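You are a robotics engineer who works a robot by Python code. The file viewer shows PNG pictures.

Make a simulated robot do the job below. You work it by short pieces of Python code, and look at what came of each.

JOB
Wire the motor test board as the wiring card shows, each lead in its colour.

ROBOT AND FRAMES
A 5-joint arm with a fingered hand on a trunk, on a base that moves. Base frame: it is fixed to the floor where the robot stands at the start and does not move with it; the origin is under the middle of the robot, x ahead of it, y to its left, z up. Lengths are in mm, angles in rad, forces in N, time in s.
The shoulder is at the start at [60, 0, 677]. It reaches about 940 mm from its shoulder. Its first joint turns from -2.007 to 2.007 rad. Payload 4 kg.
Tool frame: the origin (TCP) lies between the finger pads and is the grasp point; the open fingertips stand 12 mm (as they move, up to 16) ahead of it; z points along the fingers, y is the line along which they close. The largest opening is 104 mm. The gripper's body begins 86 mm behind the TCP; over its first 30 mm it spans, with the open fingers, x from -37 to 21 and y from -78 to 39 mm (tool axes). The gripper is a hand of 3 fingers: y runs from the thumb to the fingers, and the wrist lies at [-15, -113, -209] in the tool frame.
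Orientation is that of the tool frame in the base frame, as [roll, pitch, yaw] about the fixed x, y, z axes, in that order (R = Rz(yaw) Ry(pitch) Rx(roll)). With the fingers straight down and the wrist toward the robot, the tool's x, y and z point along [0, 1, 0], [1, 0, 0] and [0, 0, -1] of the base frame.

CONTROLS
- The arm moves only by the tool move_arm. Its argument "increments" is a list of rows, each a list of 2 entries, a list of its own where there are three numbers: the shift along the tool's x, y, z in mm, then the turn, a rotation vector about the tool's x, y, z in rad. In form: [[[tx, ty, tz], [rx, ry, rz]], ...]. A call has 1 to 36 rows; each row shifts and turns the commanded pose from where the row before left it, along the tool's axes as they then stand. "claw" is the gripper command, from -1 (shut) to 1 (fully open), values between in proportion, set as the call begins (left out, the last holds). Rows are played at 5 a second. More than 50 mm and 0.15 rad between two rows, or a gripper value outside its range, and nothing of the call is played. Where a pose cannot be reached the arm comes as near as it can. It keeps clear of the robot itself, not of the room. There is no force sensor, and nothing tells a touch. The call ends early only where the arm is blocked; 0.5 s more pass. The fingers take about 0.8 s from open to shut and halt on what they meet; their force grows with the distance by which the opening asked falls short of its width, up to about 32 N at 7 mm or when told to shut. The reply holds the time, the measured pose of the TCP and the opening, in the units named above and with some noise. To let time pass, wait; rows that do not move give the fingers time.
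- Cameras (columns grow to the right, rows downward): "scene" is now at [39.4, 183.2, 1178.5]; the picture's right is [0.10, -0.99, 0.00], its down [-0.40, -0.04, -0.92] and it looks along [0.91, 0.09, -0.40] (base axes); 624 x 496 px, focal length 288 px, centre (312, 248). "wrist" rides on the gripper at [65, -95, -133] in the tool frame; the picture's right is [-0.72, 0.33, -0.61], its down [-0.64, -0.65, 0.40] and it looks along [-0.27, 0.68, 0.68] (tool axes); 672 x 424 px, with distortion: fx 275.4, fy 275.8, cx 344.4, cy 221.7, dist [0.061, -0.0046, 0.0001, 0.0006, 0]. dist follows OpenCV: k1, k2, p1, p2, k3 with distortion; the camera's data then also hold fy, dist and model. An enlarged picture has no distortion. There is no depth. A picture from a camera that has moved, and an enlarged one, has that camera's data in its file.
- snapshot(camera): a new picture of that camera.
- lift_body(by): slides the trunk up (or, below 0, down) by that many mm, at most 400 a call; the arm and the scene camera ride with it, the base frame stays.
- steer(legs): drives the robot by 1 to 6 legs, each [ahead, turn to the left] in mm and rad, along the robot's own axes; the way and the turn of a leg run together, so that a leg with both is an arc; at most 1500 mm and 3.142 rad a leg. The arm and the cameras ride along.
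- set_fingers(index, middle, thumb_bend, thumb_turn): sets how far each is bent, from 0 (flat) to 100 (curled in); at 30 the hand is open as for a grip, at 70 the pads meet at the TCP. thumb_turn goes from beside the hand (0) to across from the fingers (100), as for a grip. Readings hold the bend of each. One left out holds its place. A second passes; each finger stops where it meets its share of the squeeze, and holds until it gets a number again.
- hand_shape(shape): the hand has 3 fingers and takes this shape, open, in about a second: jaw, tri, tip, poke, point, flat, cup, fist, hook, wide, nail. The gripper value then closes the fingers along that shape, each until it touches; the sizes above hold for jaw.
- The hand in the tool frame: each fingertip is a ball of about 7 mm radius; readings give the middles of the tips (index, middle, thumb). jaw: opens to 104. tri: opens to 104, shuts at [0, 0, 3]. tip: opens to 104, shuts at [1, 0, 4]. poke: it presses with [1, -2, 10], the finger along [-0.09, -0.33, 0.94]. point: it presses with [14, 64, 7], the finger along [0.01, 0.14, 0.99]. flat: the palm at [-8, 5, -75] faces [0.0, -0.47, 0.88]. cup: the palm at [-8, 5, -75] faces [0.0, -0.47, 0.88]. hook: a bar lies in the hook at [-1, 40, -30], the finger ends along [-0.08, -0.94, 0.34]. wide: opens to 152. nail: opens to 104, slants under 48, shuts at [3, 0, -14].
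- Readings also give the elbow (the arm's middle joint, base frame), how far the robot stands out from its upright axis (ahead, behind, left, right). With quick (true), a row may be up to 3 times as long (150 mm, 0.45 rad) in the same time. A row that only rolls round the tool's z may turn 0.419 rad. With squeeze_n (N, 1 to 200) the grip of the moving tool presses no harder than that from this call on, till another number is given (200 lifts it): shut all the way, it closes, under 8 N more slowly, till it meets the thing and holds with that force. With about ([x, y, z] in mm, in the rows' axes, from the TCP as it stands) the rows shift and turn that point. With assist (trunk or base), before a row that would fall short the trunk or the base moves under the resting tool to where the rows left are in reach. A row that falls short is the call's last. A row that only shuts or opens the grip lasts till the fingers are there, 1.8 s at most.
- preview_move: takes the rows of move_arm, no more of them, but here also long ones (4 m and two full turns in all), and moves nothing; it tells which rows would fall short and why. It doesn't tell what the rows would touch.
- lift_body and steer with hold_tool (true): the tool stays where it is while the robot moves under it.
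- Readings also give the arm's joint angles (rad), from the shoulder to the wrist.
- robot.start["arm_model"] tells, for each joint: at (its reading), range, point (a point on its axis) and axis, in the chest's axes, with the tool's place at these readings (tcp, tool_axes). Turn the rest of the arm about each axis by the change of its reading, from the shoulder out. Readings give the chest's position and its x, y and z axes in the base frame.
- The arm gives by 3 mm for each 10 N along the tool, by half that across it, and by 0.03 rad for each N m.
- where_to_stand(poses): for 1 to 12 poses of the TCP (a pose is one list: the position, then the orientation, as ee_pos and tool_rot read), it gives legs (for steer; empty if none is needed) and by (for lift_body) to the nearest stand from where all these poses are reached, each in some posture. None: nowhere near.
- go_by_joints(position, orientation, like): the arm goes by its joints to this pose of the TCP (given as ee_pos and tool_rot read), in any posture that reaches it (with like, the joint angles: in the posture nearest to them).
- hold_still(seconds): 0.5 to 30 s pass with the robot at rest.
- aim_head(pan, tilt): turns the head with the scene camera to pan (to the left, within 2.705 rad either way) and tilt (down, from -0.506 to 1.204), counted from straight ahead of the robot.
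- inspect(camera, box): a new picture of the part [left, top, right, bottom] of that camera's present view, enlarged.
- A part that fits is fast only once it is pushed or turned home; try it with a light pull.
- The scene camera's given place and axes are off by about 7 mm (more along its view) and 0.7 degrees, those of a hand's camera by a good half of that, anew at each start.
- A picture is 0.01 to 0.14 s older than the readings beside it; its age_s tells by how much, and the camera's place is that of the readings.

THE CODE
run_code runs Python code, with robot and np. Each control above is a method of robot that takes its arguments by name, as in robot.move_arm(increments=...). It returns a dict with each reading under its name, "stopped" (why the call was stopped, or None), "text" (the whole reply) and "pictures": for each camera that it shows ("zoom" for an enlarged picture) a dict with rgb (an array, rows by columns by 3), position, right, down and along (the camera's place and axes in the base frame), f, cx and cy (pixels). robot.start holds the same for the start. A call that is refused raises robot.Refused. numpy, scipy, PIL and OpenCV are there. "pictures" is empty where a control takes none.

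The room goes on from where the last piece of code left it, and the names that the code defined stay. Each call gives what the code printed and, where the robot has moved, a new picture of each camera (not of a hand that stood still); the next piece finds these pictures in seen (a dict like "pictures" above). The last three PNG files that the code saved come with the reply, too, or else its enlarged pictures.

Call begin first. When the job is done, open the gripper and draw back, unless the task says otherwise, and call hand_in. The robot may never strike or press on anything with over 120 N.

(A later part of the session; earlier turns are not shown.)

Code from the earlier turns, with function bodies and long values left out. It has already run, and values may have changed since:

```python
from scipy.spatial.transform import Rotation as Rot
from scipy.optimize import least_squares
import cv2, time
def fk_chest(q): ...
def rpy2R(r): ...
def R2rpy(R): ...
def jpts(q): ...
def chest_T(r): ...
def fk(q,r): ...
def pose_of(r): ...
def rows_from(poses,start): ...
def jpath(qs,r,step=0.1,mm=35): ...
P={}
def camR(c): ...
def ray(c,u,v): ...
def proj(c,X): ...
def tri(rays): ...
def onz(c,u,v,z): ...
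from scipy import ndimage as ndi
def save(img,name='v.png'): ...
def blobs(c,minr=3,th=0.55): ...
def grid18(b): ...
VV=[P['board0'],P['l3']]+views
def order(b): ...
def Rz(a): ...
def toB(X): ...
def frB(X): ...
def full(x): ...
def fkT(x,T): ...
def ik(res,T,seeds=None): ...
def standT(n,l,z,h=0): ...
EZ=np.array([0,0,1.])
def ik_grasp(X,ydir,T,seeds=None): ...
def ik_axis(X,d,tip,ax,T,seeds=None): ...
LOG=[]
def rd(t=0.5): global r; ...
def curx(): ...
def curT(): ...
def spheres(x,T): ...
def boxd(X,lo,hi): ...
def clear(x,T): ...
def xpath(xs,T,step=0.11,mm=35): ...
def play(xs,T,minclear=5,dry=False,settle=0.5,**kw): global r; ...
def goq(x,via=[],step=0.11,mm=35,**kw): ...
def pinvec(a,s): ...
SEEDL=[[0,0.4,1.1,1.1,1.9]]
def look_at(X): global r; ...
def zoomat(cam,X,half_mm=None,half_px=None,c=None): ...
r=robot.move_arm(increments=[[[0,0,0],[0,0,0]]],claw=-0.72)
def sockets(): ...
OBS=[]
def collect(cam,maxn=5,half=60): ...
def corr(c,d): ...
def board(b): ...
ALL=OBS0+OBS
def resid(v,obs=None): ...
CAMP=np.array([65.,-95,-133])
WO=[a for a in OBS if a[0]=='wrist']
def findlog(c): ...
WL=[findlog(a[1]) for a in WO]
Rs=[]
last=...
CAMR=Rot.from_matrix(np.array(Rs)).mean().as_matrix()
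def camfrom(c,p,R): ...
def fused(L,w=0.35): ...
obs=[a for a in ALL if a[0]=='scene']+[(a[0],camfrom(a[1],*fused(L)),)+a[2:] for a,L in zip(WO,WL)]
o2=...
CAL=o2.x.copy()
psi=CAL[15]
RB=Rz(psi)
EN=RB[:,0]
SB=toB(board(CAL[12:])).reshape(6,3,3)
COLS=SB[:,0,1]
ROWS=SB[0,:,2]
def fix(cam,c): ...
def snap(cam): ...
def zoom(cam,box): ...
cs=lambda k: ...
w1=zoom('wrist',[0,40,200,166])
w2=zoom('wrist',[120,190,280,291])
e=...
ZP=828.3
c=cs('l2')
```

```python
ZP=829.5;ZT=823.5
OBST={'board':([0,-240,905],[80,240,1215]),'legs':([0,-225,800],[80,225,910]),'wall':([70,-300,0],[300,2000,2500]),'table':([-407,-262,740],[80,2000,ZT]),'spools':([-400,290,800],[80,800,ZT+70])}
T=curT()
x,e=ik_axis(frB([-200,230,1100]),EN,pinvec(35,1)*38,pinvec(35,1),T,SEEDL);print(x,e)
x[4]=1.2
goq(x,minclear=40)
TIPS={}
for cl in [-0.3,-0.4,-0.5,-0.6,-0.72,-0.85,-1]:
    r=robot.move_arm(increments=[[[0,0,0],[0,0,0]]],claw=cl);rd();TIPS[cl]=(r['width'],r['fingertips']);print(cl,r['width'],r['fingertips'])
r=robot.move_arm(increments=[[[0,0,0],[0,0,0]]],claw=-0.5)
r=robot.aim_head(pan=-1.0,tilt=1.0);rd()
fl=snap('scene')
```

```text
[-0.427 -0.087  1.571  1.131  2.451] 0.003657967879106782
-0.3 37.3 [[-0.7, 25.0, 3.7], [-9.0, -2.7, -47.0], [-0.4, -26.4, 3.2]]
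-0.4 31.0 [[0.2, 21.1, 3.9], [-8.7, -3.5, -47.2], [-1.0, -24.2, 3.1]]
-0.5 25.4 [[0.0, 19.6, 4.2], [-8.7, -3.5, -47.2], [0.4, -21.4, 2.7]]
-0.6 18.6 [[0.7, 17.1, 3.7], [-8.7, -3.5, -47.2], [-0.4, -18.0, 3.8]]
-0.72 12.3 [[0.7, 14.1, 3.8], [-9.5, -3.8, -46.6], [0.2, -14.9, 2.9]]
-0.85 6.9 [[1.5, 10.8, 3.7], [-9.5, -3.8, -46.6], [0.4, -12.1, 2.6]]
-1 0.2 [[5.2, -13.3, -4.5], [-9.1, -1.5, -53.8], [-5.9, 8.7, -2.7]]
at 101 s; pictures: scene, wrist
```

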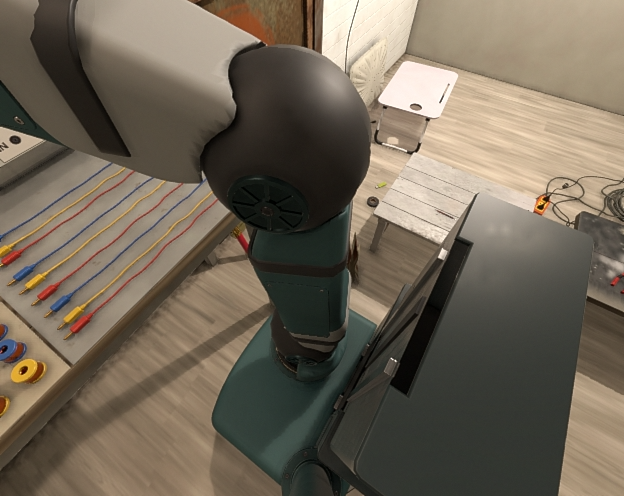

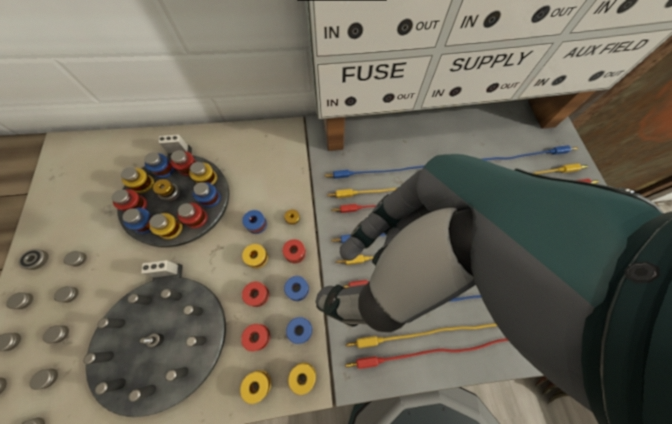

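```python
print(r['width'],r['fingertips'])
x=np.array([1.0,0.0,1.5,1.35,1.2]);goq(x,minclear=40)
fw=snap('wrist');print(fw['position'],fw['along'])
def ortho(c,z,n0,n1,l0,l1,res):
    ns=np.arange(n1,n0,-res);ls=np.arange(l1,l0,-res)
    N,L=np.meshgrid(ns,ls,indexing='ij')
    X=frB(np.stack([N.ravel(),L.ravel(),np.full(N.size,z)],1));uv=proj(c,X)-0.5
    uv[(X-c['position'])@c['along']<1]=-10
    return cv2.remap(c['rgb'],uv[:,0].reshape(N.shape).astype('f4'),uv[:,1].reshape(N.shape).astype('f4'),cv2.INTER_LINEAR)
def gridon(im,n0,n1,l0,l1,res,step,col=(0,255,255)):
    im=im.copy()
    for n in np.arange(np.ceil(n0/step)*step,n1+1e-6,step):
        v=int(round((n1-n)/res));im[min(v,im.shape[0]-1),::4]=col;cv2.putText(im,'%d'%n,(2,v-2),0,0.38,col,1)
    for l in np.arange(np.ceil(l0/step)*step,l1+1e-6,step):
        u=int(round((l1-l)/res));im[::4,min(u,im.shape[1]-1)]=col;cv2.putText(im,'%d'%l,(u+2,11),0,0.38,col,1)
    return im
a=(-1200,-200,-1000,100,2)
save(np.hstack([gridon(ortho(fw,0,*a),*a,100),gridon(ortho(cs('base'),0,*a),*a,100)]))
```

```text
27.4 [[0.1, 20.3, 4.0], [-9.5, -4.4, -46.4], [0.6, -21.0, 2.5]]
[ 599.441 -191.374 1233.106] [-0.079 -0.221 -0.972]
at 106 s; pictures: scene, wrist, v.png
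```

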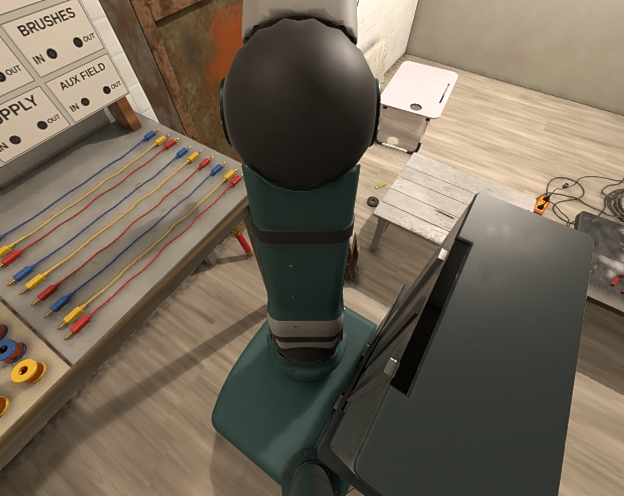

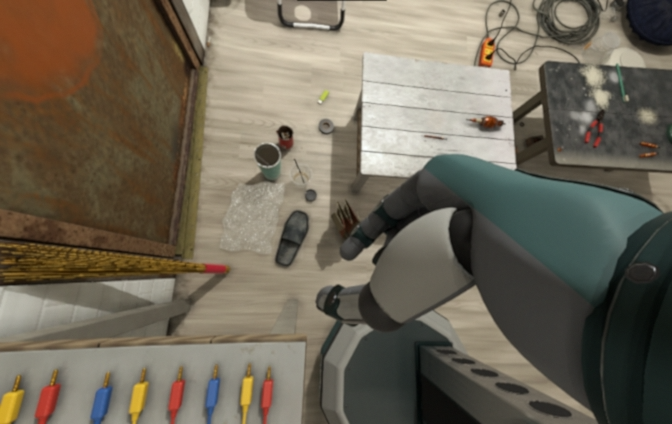

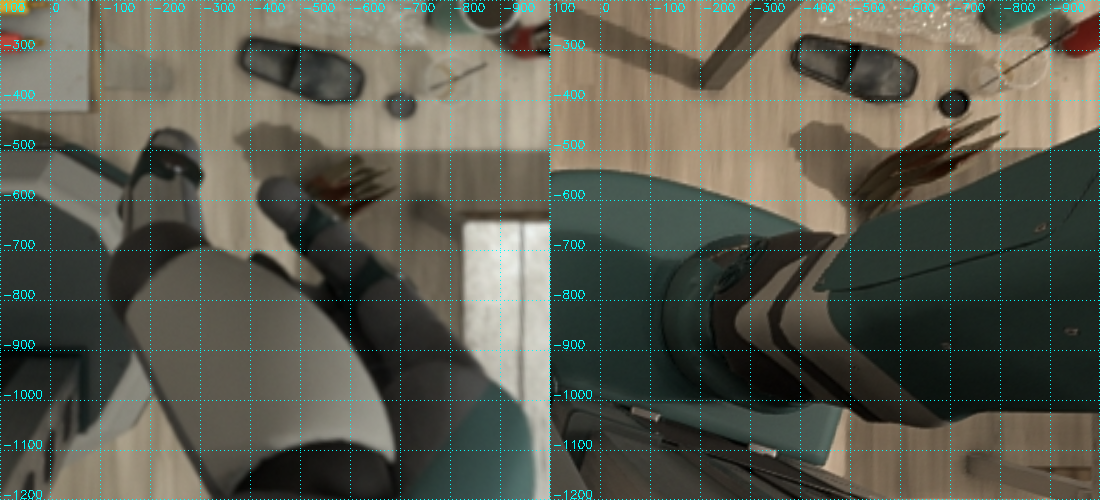

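```python
T=curT();X=frB([-380,-80,1130]);look_at(X);cp=snap('scene')['position']
d=(cp-X)/np.linalg.norm(cp-X)
x,e=ik_axis(X,d,np.zeros(3),np.array([1.,0,0]),T,[[0.3,0,1.5,0.3,0.9]]);print(x,e);goq(x,dry=True)
x2,e2=ik_axis(X,d,np.zeros(3),np.array([-1.,0,0]),T,[[0.3,0,1.5,0.8,-2.2]]);print(x2,e2)
def toolview(c,plane='yz',off=0,rng=(-130,90,-220,30),res=0.4):
    p,R=c['tool'];A=np.arange(rng[0],rng[1],res);Z=np.arange(rng[2],rng[3],res)
    ZZ,AA=np.meshgrid(Z,A,indexing='ij');O=np.full(AA.size,off)
    Y=np.stack([O,AA.ravel(),ZZ.ravel()] if plane=='yz' else [AA.ravel(),O,ZZ.ravel()],1)
    uv=proj(c,p+Y@R.T)-0.5
    im=cv2.remap(c['rgb'],uv[:,0].reshape(AA.shape).astype('f4'),uv[:,1].reshape(AA.shape).astype('f4'),cv2.INTER_LINEAR)
    for a in range(-120,91,20):
        u=int((a-rng[0])/res)
        if 0<=u<im.shape[1]: im[::4,u]=(0,255,255);cv2.putText(im,'%d'%a,(u+2,11),0,0.38,(0,255,255),1)
    for z_ in range(-220,31,20):
        v=int((z_-rng[2])/res)
        if 0<=v<im.shape[0]: im[v,::4]=(0,255,255);cv2.putText(im,'%d'%z_,(2,v-2),0,0.38,(0,255,255),1)
    return im
```

```text
[ 0.382 -0.04   2.566 -2.007  1.477] 47.90977272186625
rows 24 clear (np.float64(82.9), 'table', 6) tcp n max -202 z min 1035
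[-0.084 -0.314  1.544  1.757 -3.002] 240.93227511394332
at 108 s; pictures: scene, wrist
```

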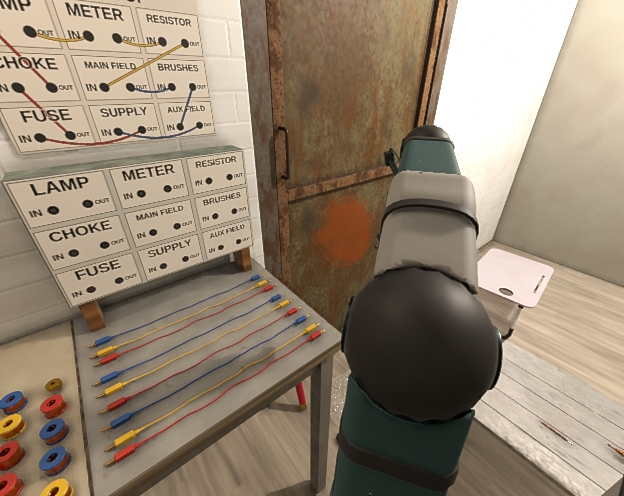

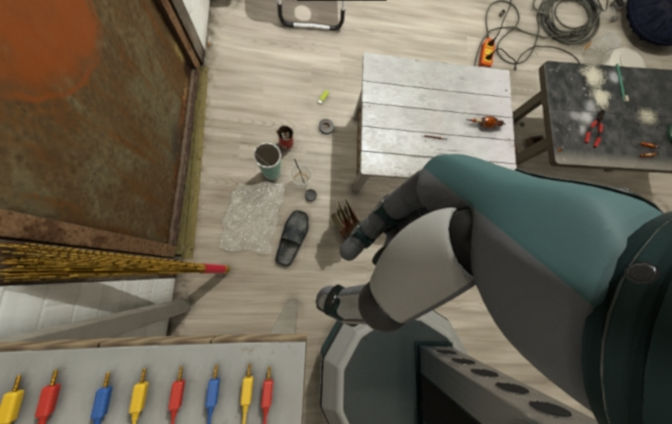

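```python
def los(cp,X,x,T,first=9):
    m=1e9
    for c,rad in spheres(x,T)[first:]:
        d=X-cp;t=np.clip((c-cp)@d/(d@d),0,1);m=min(m,np.linalg.norm(cp+t*d-c)-rad)
    return m
cands={}
for nm,ax in [('x+',[1.,0,0]),('x-',[-1.,0,0]),('y-',[0,-1.,0]),('y+',[0,1.,0])]:
    best=[]
    for n_ in (-350,-250):
        for l_ in (-100,50,200):
            for z_ in (1100,1250,1350):
                X=frB([n_,l_,z_]);d=(cp-X)/np.linalg.norm(cp-X)
                x,e=ik_axis(X,d,np.array([0,0,-60.]),np.array(ax),T,[[0,0,1.2,1.4,1.5],[0,0,1.2,1.4,-1.5]])
                if e<1 and x[1]>-0.2 and x[3]>-0.5: best.append((round(los(cp,X,x,T)),n_,l_,z_,x,clear(x,T)[0]))
    best.sort(key=lambda b:-b[0]);cands[nm]=best;print(nm,best[:2])
```

```text
x+ []
x- []
y- [(17, -350, 200, 1250, array([-0.467, -0.02 ,  1.078,  1.711,  0.333]), np.float64(250.9)), (17, -350, 200, 1350, array([-0.467,  0.1  ,  0.632,  1.784,  0.347]), np.float64(240.5))]
y+ []
at 108 s; pictures: none, as the robot has not moved
```

```python
x=cands['y-'][0][4];goq(x,minclear=40);p,R=fused(r);look_at(p-R[:,2]*80);rd()
c1=zoomat('scene',p-R[:,2]*90,half_mm=170)
ax=pinvec(10,1);x,e=ik_axis(frB([-150,180,1120]),EN,ax*38,ax,T,SEEDL);print(x,e)
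goq(x,minclear=30);p,R=fused(r);look_at(p-R[:,2]*80);rd()
c2=zoomat('scene',p-R[:,2]*70,half_mm=150)
print((c1['position']-c1['tool'][0])@c1['tool'][1],(c2['position']-p)@R)
save(np.hstack([toolview(c1,'xz',-100,(-80,120,-220,30)),toolview(c2,'yz',0)]))
```

```text
[-0.273  0.388  0.779  1.829  1.95 ] 0.0036579665482161044
[  59.133 -388.428  -87.094] [-490.662 -161.112 -296.095]
at 121 s; pictures: scene, wrist, v.png
```

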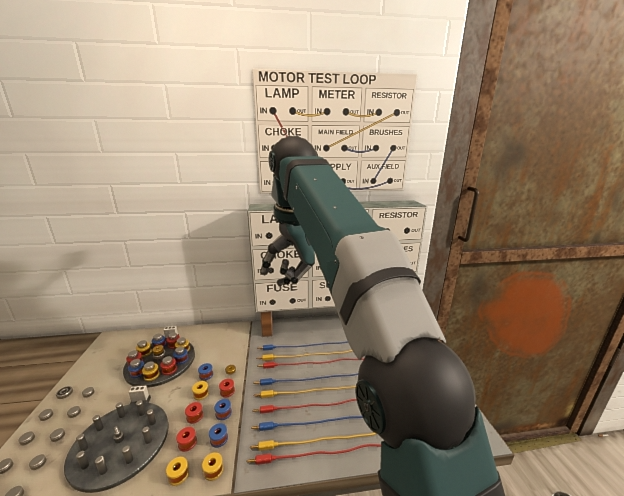

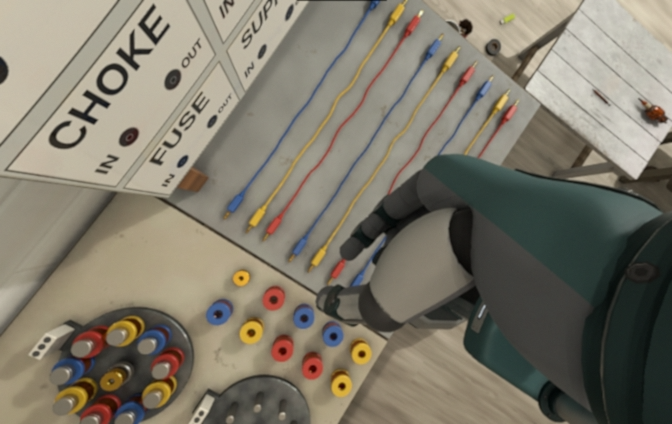

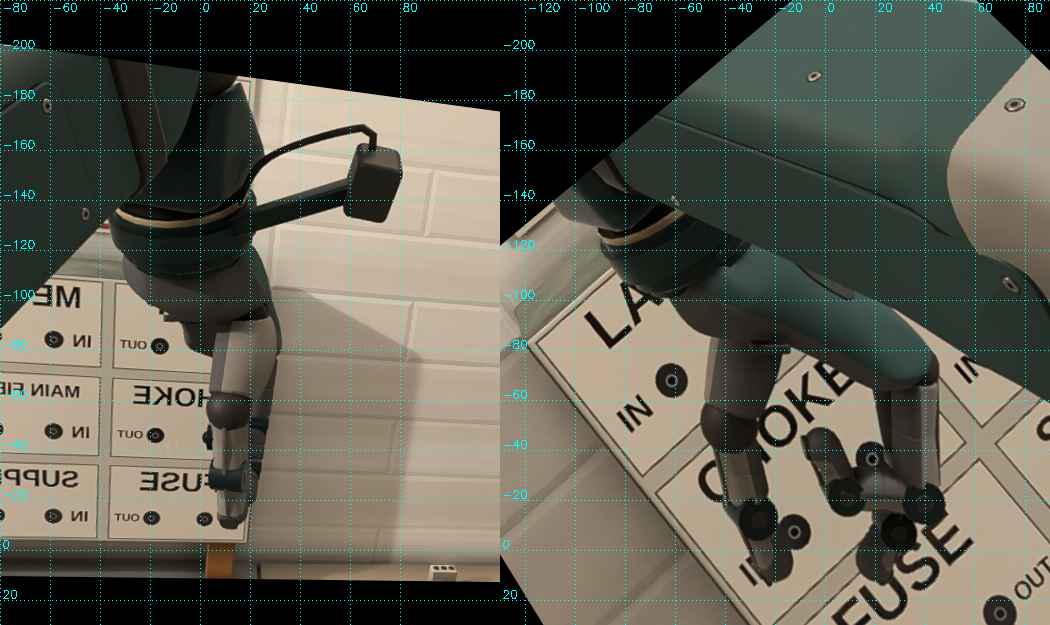

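```python
HS=[((0,20,4),7),((1,28,-12),8),((3,33,-38),9),((4,29,-75),13),((-10,32,-22),9),((-12,28,-72),13),((-10,5,-25),8),((0,-21,3),7),((0,-29,-15),10),((0,-40,-52),12),((0,-35,-78),17),((-5,5,-88),20),((-8,-30,-100),28),((-10,-65,-125),32),((-13,-85,-165),38),((-15,-113,-209),52),((69,-103,-146),19)]
def spheres(x,T):
    p,R=fkT(x,T);S=[(p+R@np.array(c,float),rad) for c,rad in HS]
    jp=jpts(full(x));sh,el,wr=[T[0]+T[1]@jp[i][0] for i in (1,2,3)]
    for t in np.linspace(0,1,5): S.append((el+(wr-el)*t,62-12*t))
    for t in (0.3,0.6): S.append((sh+(el-sh)*t,70))
    return S
def clear(x,T):
    best=(1e9,None,None)
    for i,(c,rad) in enumerate(spheres(x,T)):
        cb=toB(c)
        for k,(lo,hi) in OBST.items():
            if k=='table' and i in (0,7): continue
            d=boxd(cb,lo,hi)-rad
            if d<best[0]: best=(float(round(d,1)),k,i)
    return best
c=corr(VV[0],CAL[:6])
def onn(c,u,v,n=0):
    o_,d=ray(c,u,v);return o_+d*(n-toB(o_)[0])/(d@EN)
print([toB(onn(c,*uv)).round() for uv in [(31,45),(31,417),(587,378),(50,420),(88,420)]], toB(onz(c,540,481,ZT)),toB(onz(c,568,478,ZT)))
PARK=np.array([0,-0.1,1.3,1.35,0.])
def wrap(a): return (a+np.pi)%(2*np.pi)-np.pi
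def basepose():
    c,Rc=curT();b=toB(c);return b[0],b[1],wrap(np.arctan2(Rc[1,0],Rc[0,0])-psi)
def drive_to(n,l,h=0):
    global r
    n0,l0,h0=basepose();D=np.hypot(n-n0,l-l0);ang=np.arctan2(l-l0,n-n0)
    if D>8:
        if abs(wrap(ang-h0))+abs(wrap(h-ang))>abs(wrap(ang+np.pi-h0))+abs(wrap(h-ang-np.pi))+0.3: ang=wrap(ang+np.pi);D=-D
        r=robot.steer(legs=[[0,float(wrap(ang-h0))],[float(D),0]])
        if r['stopped']: print('STOPPED',r['stopped']);return
    r=robot.steer(legs=[[0,float(wrap(h-basepose()[2]))]])
    if r['stopped']: print('STOPPED',r['stopped'])
    rd();print('base',np.round(basepose(),3),'z',r['chest position'][2])
goq(PARK,minclear=30);print(toB(fused(r)[0]))
drive_to(-750,165,0)
look_at(frB([-100,0,930]))
```

```text
[array([   0.,  239., 1213.]), array([  0., 239., 917.]), array([   0., -239.,  917.]), array([  0., 224., 914.]), array([  0., 194., 911.])] [   9.948 -199.322  823.5  ] [  10.717 -226.656  823.5  ]
[-275.23    24.862 1165.772]
base [-750.708  165.33     0.006] z 875.4
at 137 s; pictures: scene, wrist
```

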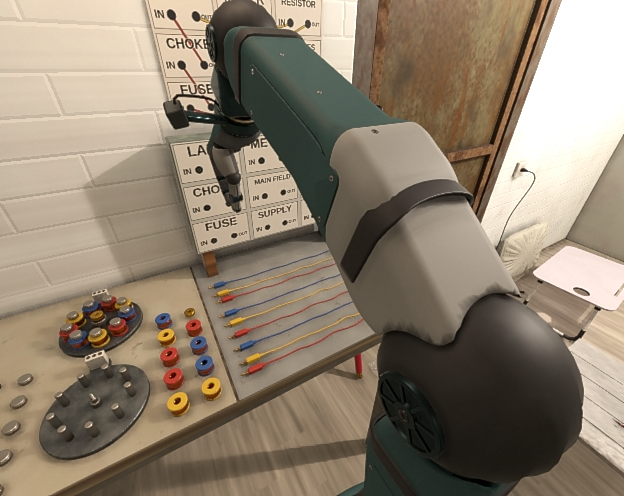

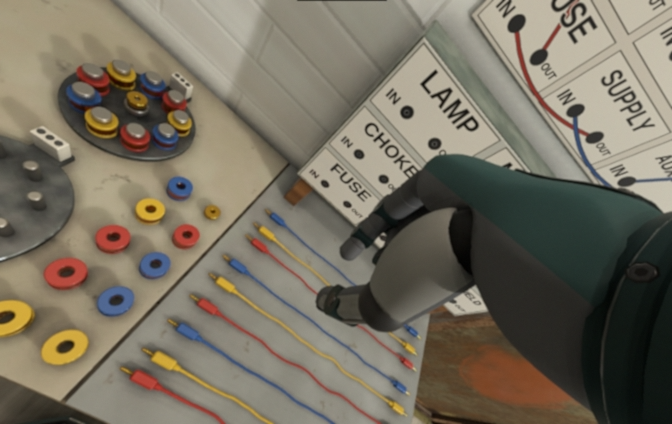

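```python
from scipy.spatial import ConvexHull
PINCH=np.array([0.3,0,3.4]);GRIP=38.
def fib(n):
    i=np.arange(n)+0.5;ph=np.arccos(1-2*i/n);th=np.pi*(1+5**0.5)*i
    return np.stack([np.cos(ph),np.sin(ph)*np.cos(th),np.sin(ph)*np.sin(th)],1)
FS=fib(60);th_=np.linspace(0,2*np.pi,24,endpoint=False)
def mkplug(pl=16,bl=30,hw=6,rr=2,pr=2,r1=3.6,r2=2.6,rl=8):
    # plug frame: origin at pin tip, +x = pointing direction of the pin
    pin=np.vstack([FS*pr+[-pr,0,0],FS*pr+[-pl-1,0,0]])
    body=np.vstack([FS*rr+[-s,a*(hw-rr),b*(hw-rr)] for s in (pl+rr,pl+bl-rr) for a in (-1,1) for b in (-1,1)])
    rel=np.vstack([np.stack([np.full(24,-s),q*np.cos(th_),q*np.sin(th_)],1) for s,q in ((pl+bl-1,r1),(pl+bl+rl,r2))])
    return [m[ConvexHull(m).vertices] for m in (pin,body,rel)]
PLUG=mkplug()
def hulls(c,tip,Rp,model=None):
    out=[]
    for m in (model or PLUG):
        uv=proj(c,tip+m@Rp.T);out.append(uv[ConvexHull(uv).vertices])
    return out
def sdist(H,pts):
    D=[]
    for h in H:
        e=np.roll(h,-1,0)-h;nr=np.stack([e[:,1],-e[:,0]],1);nr/=np.linalg.norm(nr,axis=1)[:,None]+1e-12
        D.append((pts@nr.T-(h*nr).sum(1)).max(1))
    return np.min(D,0)
def cmask(rgb,col):
    f=cv2.GaussianBlur(rgb.astype('f4'),(0,0),0.7);R_,G_,B_=f[...,0],f[...,1],f[...,2];mx=f.max(2)+8
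    gold=((R_-B_)/mx>0.5)&(G_>0.58*R_)&(R_>=G_)&(R_>35)
    if col=='blue': m=(B_-R_)/mx>0.2
    elif col=='red': m=((R_-G_)/mx>0.42)&((G_-B_)/mx<0.14)
    else: m=gold
    m=m|gold
    m=cv2.morphologyEx(m.astype('u1'),cv2.MORPH_CLOSE,np.ones((3,3),'u1'))>0
    lab,n=ndi.label(~m);sz=np.bincount(lab.ravel());return m|((sz[lab]<500)&(lab>0))
def edgepts(m):
    a=m[:,1:]!=m[:,:-1];b=m[1:]!=m[:-1]
    y1,x1=np.nonzero(a);y2,x2=np.nonzero(b)
    return np.vstack([np.stack([x1+1.,y1+.5],1),np.stack([x2+.5,y2+1.],1)])
def overlay(c,tip,Rp,col=(0,255,0),im=None):
    im=c['rgb'].copy() if im is None else im
    for h in hulls(c,tip,Rp): cv2.polylines(im,[np.round((h-0.5)*16).astype('i4')],True,col,1,cv2.LINE_AA,4)
    return im
def fitplug(cs_,col,posef,v0,prior,gates=(5,2.5,1.2,0.8)):
    # posef(v,c)->(tip,Rp); prior: sigma for each parameter
    v=np.array(v0,float);v0=v.copy();prior=np.array(prior,float)
    E=[edgepts(cmask(c['rgb'],col))[::2] for c in cs_]
    for g in gates:
        sel=[];sc=[]
        for c,e_ in zip(cs_,E):
            tip,Rp=posef(v,c);k=((tip-30*Rp[:,0]-c['position'])@c['along'])/c['f'];sc.append(k)
            d=sdist(hulls(c,tip,Rp),e_)*k
            a,b=proj(c,np.array([tip,tip-54*Rp[:,0]]));t=(e_-a)@(b-a)/((b-a)@(b-a))
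            sel.append(e_[(np.abs(d)<g)&(t<0.99)])
        def res(w):
            out=[sdist(hulls(c,*posef(w,c)),e_)*k*1.0 for c,e_,k in zip(cs_,sel,sc) if len(e_)]
            d=np.concatenate(out) if out else np.zeros(0);s=g*0.35
            return np.r_[np.sign(d)*s*np.sqrt(np.log1p((d/s)**2)),(w-v0)/prior]
        v=least_squares(res,v,x_scale=prior,diff_step=None,max_nfev=25).x
    rs=res(v)[:-len(v)]
    return v,[len(s) for s in sel],float(np.sqrt((rs**2).mean())) if len(rs) else 9
def tablepose(v,c=None):
    # v: n,l of body middle, yaw of pin in the bench frame, z
    Rp=RB@Rz(v[2]);return frB([v[0],v[1],v[3]])+31*Rp[:,0],Rp
def grasp_x(v,dz=0,back=0,beta=0,T=None,seed=None,ysign=None,grip=None):
    T=T or curT();tip,Rp=tablepose(v);u=Rp[:,0];G=tip-(grip or GRIP)*u;G[2]=ZT+7.6+dz
    w=np.cross(EZ,u);rad=G-(T[0]+T[1]@[60,0,0])
    if w@rad<0: w=-w
    if ysign: w=w*ysign
    G=G-w*back;y=w*np.cos(beta)+EZ*np.sin(beta)
    x,e=ik(lambda p,R:np.r_[p+R@PINCH-G,200*(R[:,1]-y)],T,[seed] if seed is not None else [[0,0.3,1.6,0.4,0]])
    p,R=fkT(x,T);return x,e,float(np.degrees(np.arcsin(R[:,2]@u))),int(np.sign(R[:,0]@u))
OBST['board']=([0,-240,916],[80,240,1215]);OBST['legs']=([8,-228,800],[80,228,920])
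v=np.array([-48.5,-207.3,-np.pi/2-0.04,ZP]);BETA=np.radians(3)
for dz,back in [(0,0),(25,0),(25,15),(60,15),(120,40)]:
    x,e,a,s_=grasp_x(v,dz,back,BETA);print(dz,x,round(e,2),a,s_,clear(x,curT()))
x=grasp_x(v,55,25,BETA)[0];xv=grasp_x(v,150,70,BETA)[0]
goq(x,via=[xv],minclear=12)
tip,Rp=tablepose(v);c=zoomat('wrist',tip-27*Rp[:,0],half_mm=50)
v1,cnt,rms=fitplug([c],'blue',tablepose,v,[3,3,0.1,0.01]);print(v1,cnt,rms)
save(overlay(c,*tablepose(v1)))
```

```text
0 [ 0.513  0.711  1.198  0.435 -0.597] 0.01 23.771937920240582 -1 (12.3, 'board', 5)
25 [ 0.513  0.693  1.158  0.493 -0.597] 0.01 23.772024621320654 -1 (8.6, 'board', 3)
25 [ 0.522  0.644  1.241  0.454 -0.609] 0.01 24.312668935973413 -1 (23.5, 'board', 3)
60 [ 0.522  0.624  1.176  0.54  -0.609] 0.01 24.312794598775557 -1 (22.4, 'board', 2)
120 [ 0.537  0.525  1.17   0.637 -0.63 ] 0.01 25.27241837996713 -1 (47.4, 'board', 2)
[ -51.177 -208.242   -1.559  829.5  ] [387] 0.18979504820981768
at 141 s; pictures: scene, wrist, v.png
```

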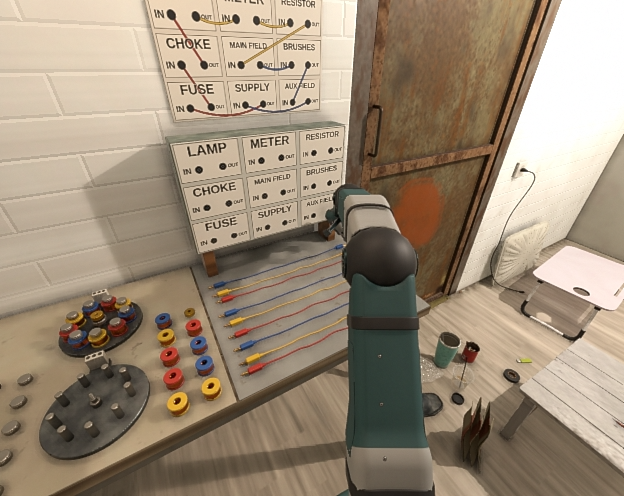

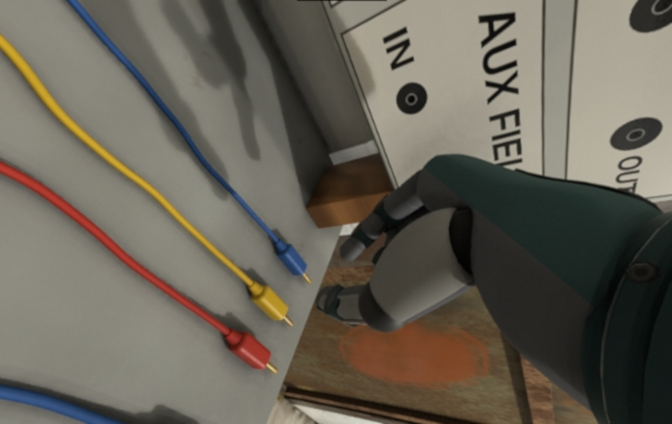

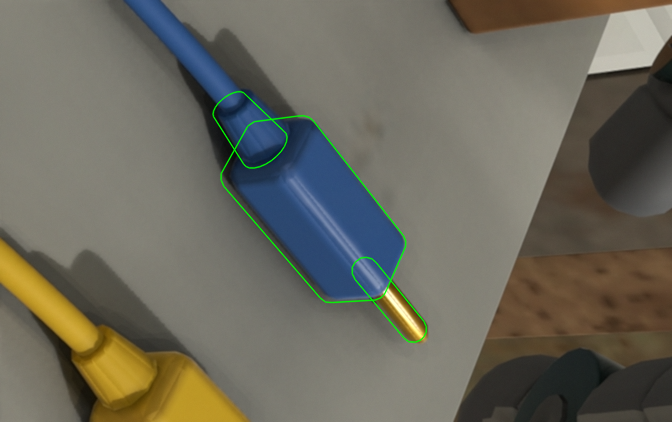

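```python
l2=cs('l2')
v2,cnt,rms=fitplug([c,w2,l2],'blue',tablepose,v1,[3,3,0.1,2]);print(v2,cnt,rms)
for nm,col,cc,v0_ in [('R','red',[w2,l2],[-121.5,-211,-1.6,ZP]),('Y','yellow',[w2,l2],[-89.5,-207.5,-1.6,ZP]),('R2','red',[w1,l2,cs('m2')],[-250,-207,-1.58,ZP])]:
    print(nm,fitplug(cc,col,tablepose,v0_,[3,3,0.1,2]))
for hw in (5.75,6,6.25,6.5):
  for rr in (2,2.5):
    PLUG=mkplug(hw=hw,rr=rr);print(hw,rr,fitplug([w1],'red',tablepose,[-250.3,-207,-1.58,ZP],[3,3,0.1,0.01],gates=(2,1,0.8))[1:],fitplug([c],'blue',tablepose,v1,[3,3,0.1,0.01],gates=(2,1,0.8))[1:])
PLUG=mkplug()
```

```text
[ -51.216 -207.263   -1.583  830.292] [441, 139, 73] 0.2869567480896875
R (array([-121.328, -210.574,   -1.584,  829.737]), [321, 86], 0.23409201317301662)
Y (array([ -89.156, -207.085,   -1.577,  829.726]), [292, 90], 0.2304209289514823)
R2 (array([-250.012, -206.727,   -1.567,  829.434]), [390, 120, 171], 0.2345822338078113)
5.75 2 ([402], 0.2004975865855522) ([466], 0.1658796819272302)
5.75 2.5 ([406], 0.19993435252763214) ([458], 0.13182071297478204)
6 2 ([398], 0.2007493937964704) ([372], 0.17277515449717368)
6 2.5 ([402], 0.1893973232581604) ([465], 0.2031680311860741)
6.25 2 ([357], 0.24261967971222095) ([351], 0.19802988683723277)
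6.25 2.5 ([379], 0.24510088091068247) ([356], 0.16373930710439025)
6.5 2 ([284], 0.20726049736579422) ([318], 0.20303710295739608)
6.5 2.5 ([295], 0.20753321694093022) ([341], 0.19873916077554582)
at 141 s; pictures: none, as the robot has not moved
```

```python
ZP=829.7;ZT=823.7;PLUG=mkplug(hw=5.9,rr=2.3)
v=np.array([-51.3,-207.6,-1.578,ZP])
def pinch_b(): p,R=fused(r);return toB(p+R@PINCH)
def descend(v,steps,beta,mm=12,**kw):
    T=curT();xs=[curx()]
    for dz,back in steps: xs.append(grasp_x(v,dz,back,beta,seed=xs[-1],**kw)[0])
    ok=play(xpath(xs,T,0.08,mm),T,minclear=3)
    p,R=fkT(xs[-1],T);print('pinch',pinch_b().round(1),'err',(pinch_b()-toB(p+R@PINCH)).round(1),'ee err',((pose_of(r)[0]-p)@RB).round(1));return ok
descend(v,[(22,10),(20,0),(4,0)],BETA)
tip,Rp=tablepose(v);c=zoomat('wrist',tip-35*Rp[:,0],half_mm=50)
im=overlay(c,tip,Rp)
p,R=fused(r)
for t in r['fingertips']:
    u=proj(c,p+R@t)[0];k=c['f']/((p+R@t-c['position'])@c['along']);cv2.circle(im,(int(u[0]),int(u[1])),int(7*k),(255,0,255),1,cv2.LINE_AA)
print(r['fingertips'],[toB(p+R@t).round(1) for t in r['fingertips']])
save(im)
```

```text
pinch [ -51.5 -200.4  835.5] err [-0.2  0.2  0.2] ee err [-0.1  0.3  1. ]
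[[0.1, 20.3, 4.0], [-9.5, -4.4, -46.4], [0.6, -21.0, 2.5]] [array([ -31.2, -201. ,  836.1]), array([ -58.3, -187.4,  884.3]), array([ -72.5, -199.5,  835.1])]
at 144 s; pictures: scene, wrist, v.png
```

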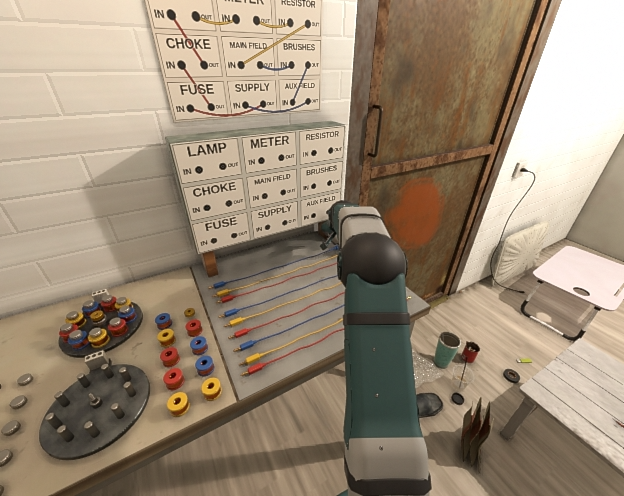

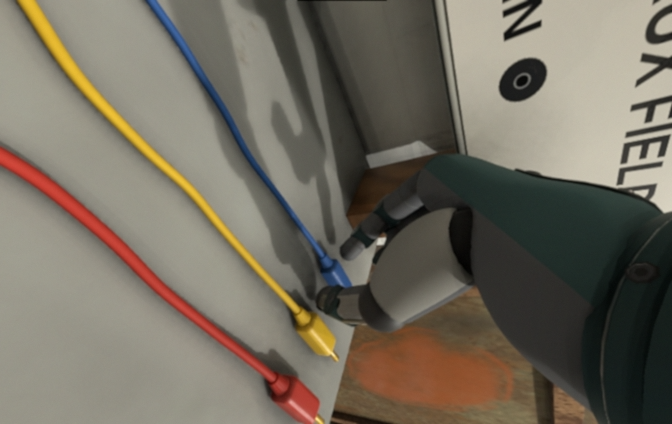

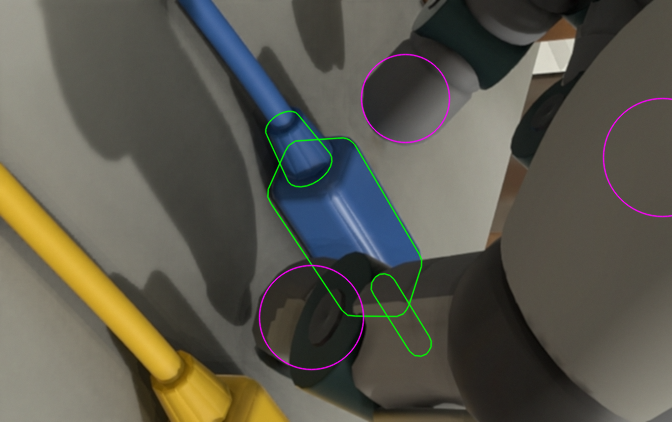

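```python
Z0=[[[0,0,0],[0,0,0]]]
descend(v,[(0,0)],BETA)
r=robot.move_arm(increments=Z0,claw=-1,squeeze_n=25);rd()
print(r['width'],r['bend'],r['fingertips'],pinch_b().round(1))
def tipsov(c,im):
    p,R=c['tool']
    for t in (r['fingertips'][0],r['fingertips'][2]):
        u=proj(c,p+R@t)[0];k=c['f']/((p+R@t-c['position'])@c['along']);cv2.circle(im,(int(u[0]),int(u[1])),int(7*k),(255,0,255),1,cv2.LINE_AA)
    return im
c=zoomat('wrist',tip-35*Rp[:,0],half_mm=50)
save(tipsov(c,overlay(c,tip,Rp)))
```

```text
pinch [ -52.1 -199.9  834.4] err [-0.8  0.7  3.1] ee err [-1.3  1.1  4.1]
7.6 [67.0, 100.0, 68.0, 100.0] [[1.2, 10.3, 4.5], [-9.0, -3.6, -56.4], [-1.1, -11.2, 3.4]] [ -51.5 -200.3  833.4]
at 147 s; pictures: scene, wrist, v.png
```

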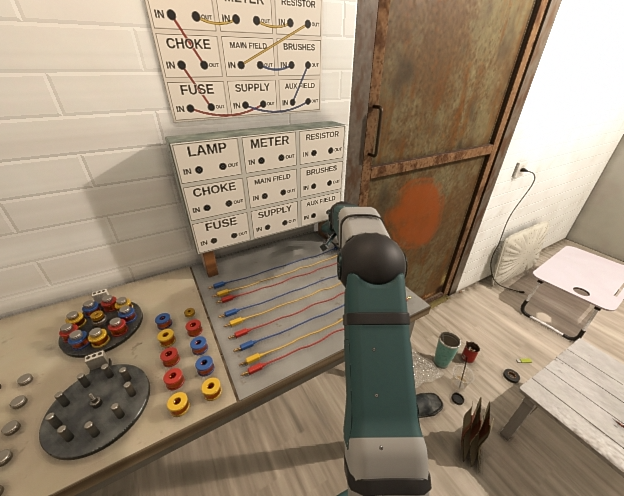

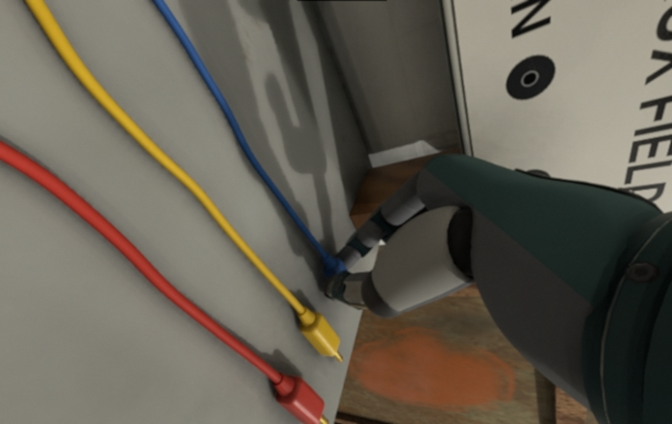

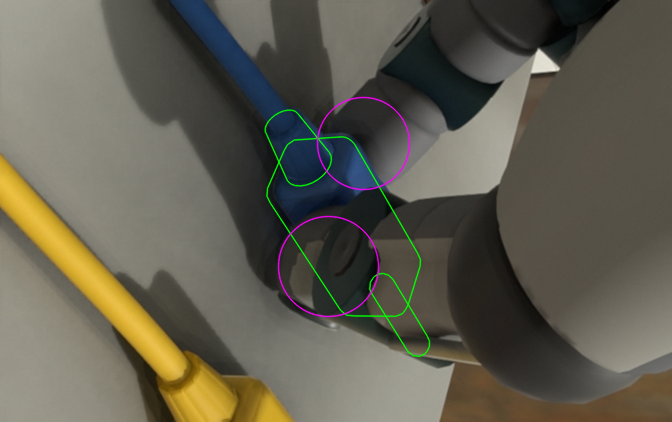

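```python
def shift(db,mm=12,minclear=3,**kw):
    # translate the pinch by db (bench axes), keeping the tool y axis as it is
    T=curT();x0=curx();p,R=fkT(x0,T);G=p+R@PINCH;xs=[x0];n=int(max(1,np.ceil(np.linalg.norm(db)/mm)))
    for t in np.linspace(0,1,n+1)[1:]:
        xs.append(ik(lambda p_,R_:np.r_[p_+R_@PINCH-G-t*(RB@np.array(db,float)),200*(R_[:,1]-R[:,1])],T,[xs[-1]])[0])
    return play(xs,T,minclear=minclear,**kw)
G0=(fused(r),tip.copy(),Rp.copy())
shift([-8,0,25],mm=8)
print(r['width'],r['bend'],r['fingertips'],pinch_b().round(1))
(p0,R0)=G0[0];HT=(R0.T@(tip-p0),R0.T@Rp);print(HT)
def held(c): p,R=c['tool'];return p+R@HT[0],R@HT[1]
p,R=fused(r);c=zoomat('wrist',p+R@PINCH,half_mm=50);look_at(p);rd();c2=zoomat('scene',p+R@PINCH,half_mm=60)
save(np.hstack([tipsov(c,overlay(c,*held(c))),overlay(c2,*held(c2))[:422]]))
```

```text
7.6 [67.0, 100.0, 68.0, 100.0] [[1.2, 10.3, 4.5], [-9.3, -2.0, -59.4], [-1.1, -11.2, 3.4]] [ -59.5 -200.2  856.9]
(array([-32.513,   0.088,  23.47 ]), array([[-0.9  ,  0.023, -0.436],
       [-0.   ,  0.999,  0.053],
       [ 0.437,  0.048, -0.898]]))
at 150 s; pictures: scene, wrist, v.png
```

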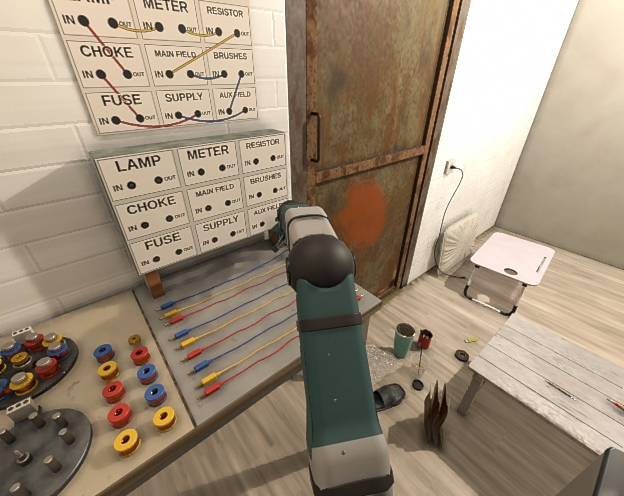

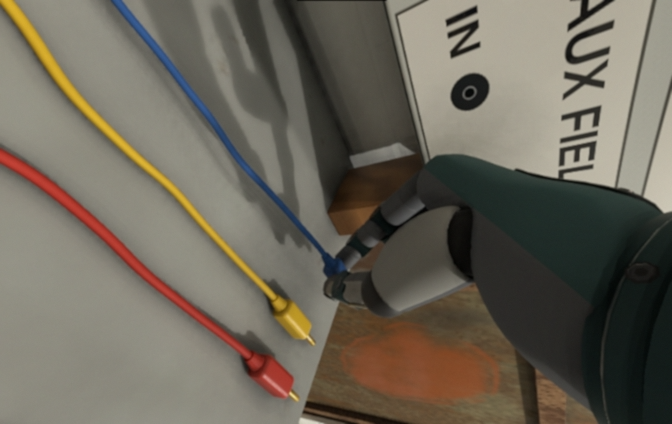

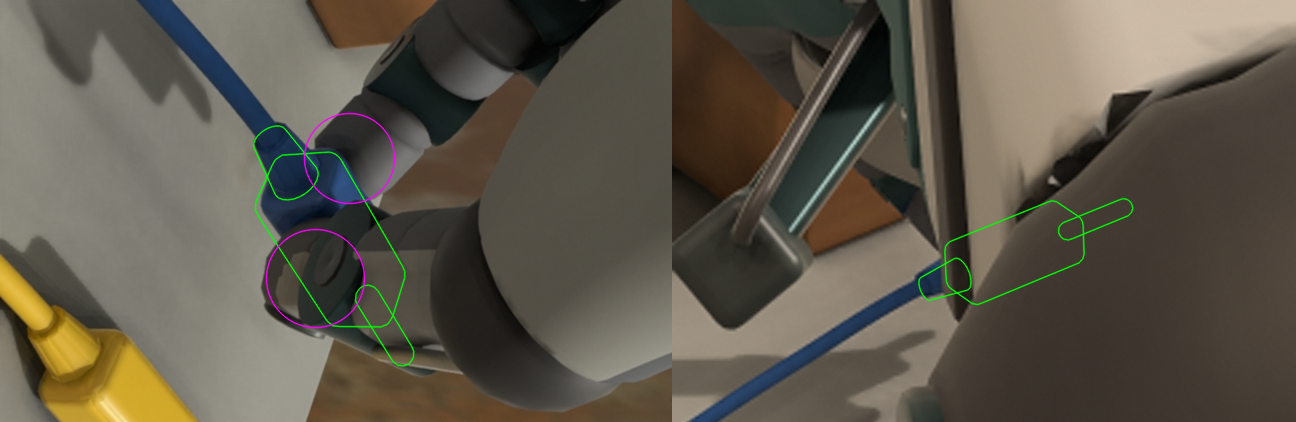

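```python
NAMES={'FUSE':(0,0),'SUPPLY':(2,0),'AUX':(4,0),'CHOKE':(0,1),'MAIN':(2,1),'BRUSHES':(4,1),'LAMP':(0,2),'METER':(2,2),'RESISTOR':(4,2)}
def sock(name):
    a,b=name.split();i,j=NAMES[a];return np.array([0,COLS[i+(b=='OUT')],ROWS[j]])
def dirv(yaw,pitch=0): return np.array([np.cos(yaw)*np.cos(pitch),np.sin(yaw)*np.cos(pitch),np.sin(pitch)])
def plug_now(x=None):
    p,R=fused(r) if x is None else fkT(x,curT());d=(R@HT[1][:,0])@RB
    return toB(p+R@HT[0]),float(np.arctan2(d[1],d[0])),float(np.arcsin(d[2]))
def carry(wps,mm=25,step=0.1,minclear=5,dry=False,**kw):
    T=curT();xs=[curx()];cur=plug_now(xs[0]);worst=0
    for w in wps:
        w=(np.array(w[0],float),w[1],w[2] if len(w)>2 else 0.)
        n=int(max(1,np.ceil(np.linalg.norm(w[0]-cur[0])/mm),np.ceil(abs(w[1]-cur[1])/step),np.ceil(abs(w[2]-cur[2])/step)))
        for t in np.linspace(0,1,n+1)[1:]:
            X=cur[0]+(w[0]-cur[0])*t;d=dirv(cur[1]+(w[1]-cur[1])*t,cur[2]+(w[2]-cur[2])*t)
            x,e=ik_axis(frB(X),RB@d,HT[0],HT[1][:,0],T,[xs[-1]]);worst=max(worst,e);xs.append(x)
        cur=w
    xs=xpath(xs,T,0.135,45)
    if worst>0.5:
        print('ik residual',worst,xs[-1])
        if not dry: raise RuntimeError('ik')
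    if dry: print(xs[-1])
    return play(xs,T,minclear=minclear,dry=dry,**kw)
print(plug_now())
S_=sock('SUPPLY IN')
w=[([-85,-215,900],-1.5),([-100,-110,945],-0.9),(S_+[-60,0,0],0)]
carry(w,dry=True);carry(w)
print(plug_now(),r['width'],r['fingertips'])
def look2(half=45,X=None):
    p,R=fused(r);X=p+R@(HT[0]-25*HT[1][:,0]) if X is None else X
    return zoomat('wrist',X,half_mm=half),zoomat('scene',X,half_mm=half)
def pair(a,b): 
    out=np.zeros((max(a.shape[0],b.shape[0]),a.shape[1]+b.shape[1],3),'u1');out[:a.shape[0],:a.shape[1]]=a;out[:b.shape[0],a.shape[1]:]=b;return out
look_at(frB(S_));rd()
cw,cc=look2(60);save(pair(overlay(cw,*held(cw)),overlay(cc,*held(cc))))
```

```text
(array([ -59.613, -238.501,  853.216]), -1.5800748418314845, 0.001712476546161716)
[ 0.163  0.389  1.299  1.093 -2.022]
rows 19 clear (21.2, 'board', 3) tcp n max -60 z min 860
(array([-60.562,  28.528, 946.004]), 0.003305791695793228, -0.0007010918416066108) 8.3 [[1.2, 10.3, 4.5], [-9.3, -2.0, -59.4], [0.1, -11.3, 3.5]]
at 157 s; pictures: scene, wrist, v.png
```

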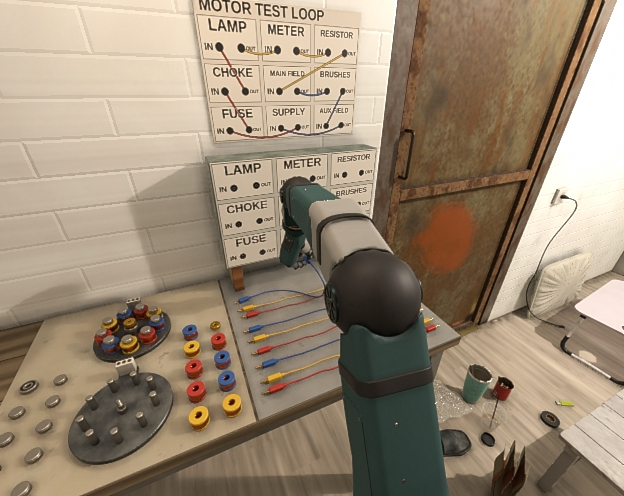

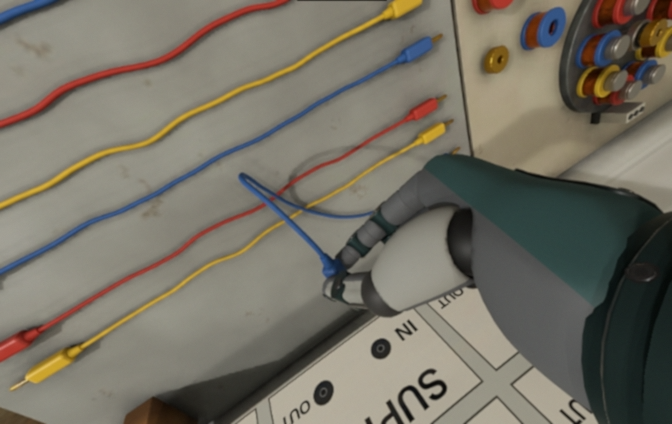

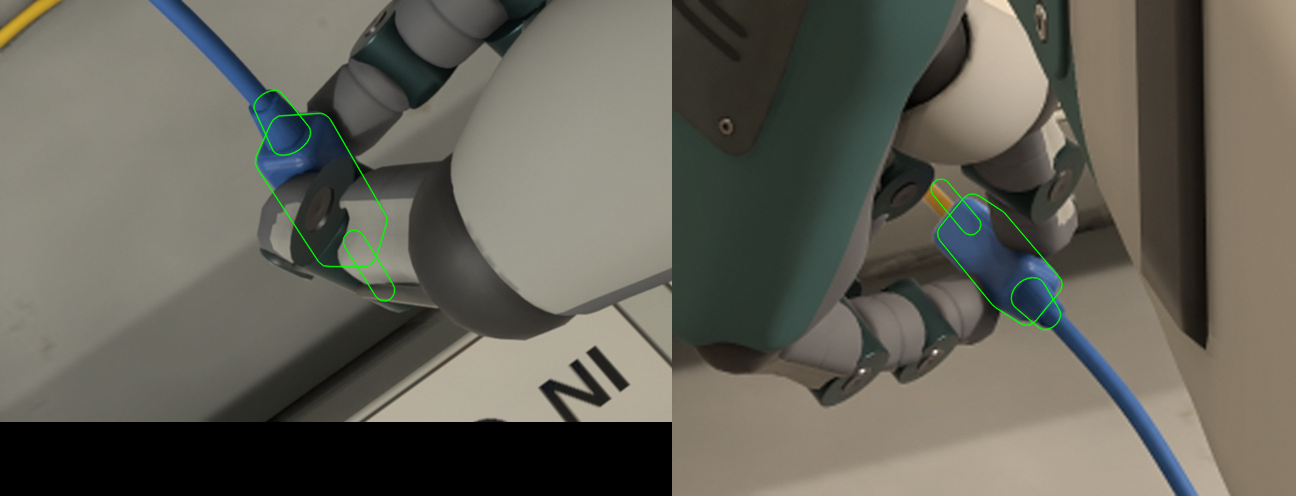

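```python
def fithand(views,col,prior=(2,2,2,0.15,0.1,0.15),gates=(4,2,1.2,0.8)):
    global HT
    t0,R0=HT
    def mk(v):
        Rn=R0@Rot.from_rotvec(v[3:]).as_matrix();g=t0-GRIP*R0[:,0]+R0@v[:3];return g+GRIP*Rn[:,0],Rn
    def pf(v,c):
        p,R=c['tool'];t,Rn=mk(v);return p+R@t,R@Rn
    v,cnt,rms=fitplug(views,col,pf,np.zeros(6),prior,gates)
    HT=mk(v);print('fit',v.round(3),cnt,round(rms,2),'tip',HT[0].round(1),'axis',HT[1][:,0].round(3))
def sheet(ims,cols=3,s=0.6):
    ims=[cv2.resize(i,None,fx=s,fy=s,interpolation=cv2.INTER_AREA) for i in ims]
    H=max(i.shape[0] for i in ims);W=max(i.shape[1] for i in ims);n=len(ims);cols=min(cols,n);rows=-(-n//cols)
    out=np.zeros((H*rows,W*cols,3),'u1')
    for k,i in enumerate(ims): out[k//cols*H:k//cols*H+i.shape[0],k%cols*W:k%cols*W+i.shape[1]]=i
    return out
HV=[cw,cc]
for w in [([-75,40,960],0.75),([-75,0,960],-0.35)]:
    carry([w]);HV.append(look2(45)[1])
fithand(HV,'blue')
save(sheet([overlay(c,*held(c)) for c in HV],2,0.8))
```

```text
fit [-0.455 -0.472  0.527  0.003 -0.012  0.057] [125, 251, 38, 202] 0.24 tip [-32.4   1.8  22.4] axis [-0.902  0.058  0.428]
at 163 s; pictures: scene, wrist, v.png
```

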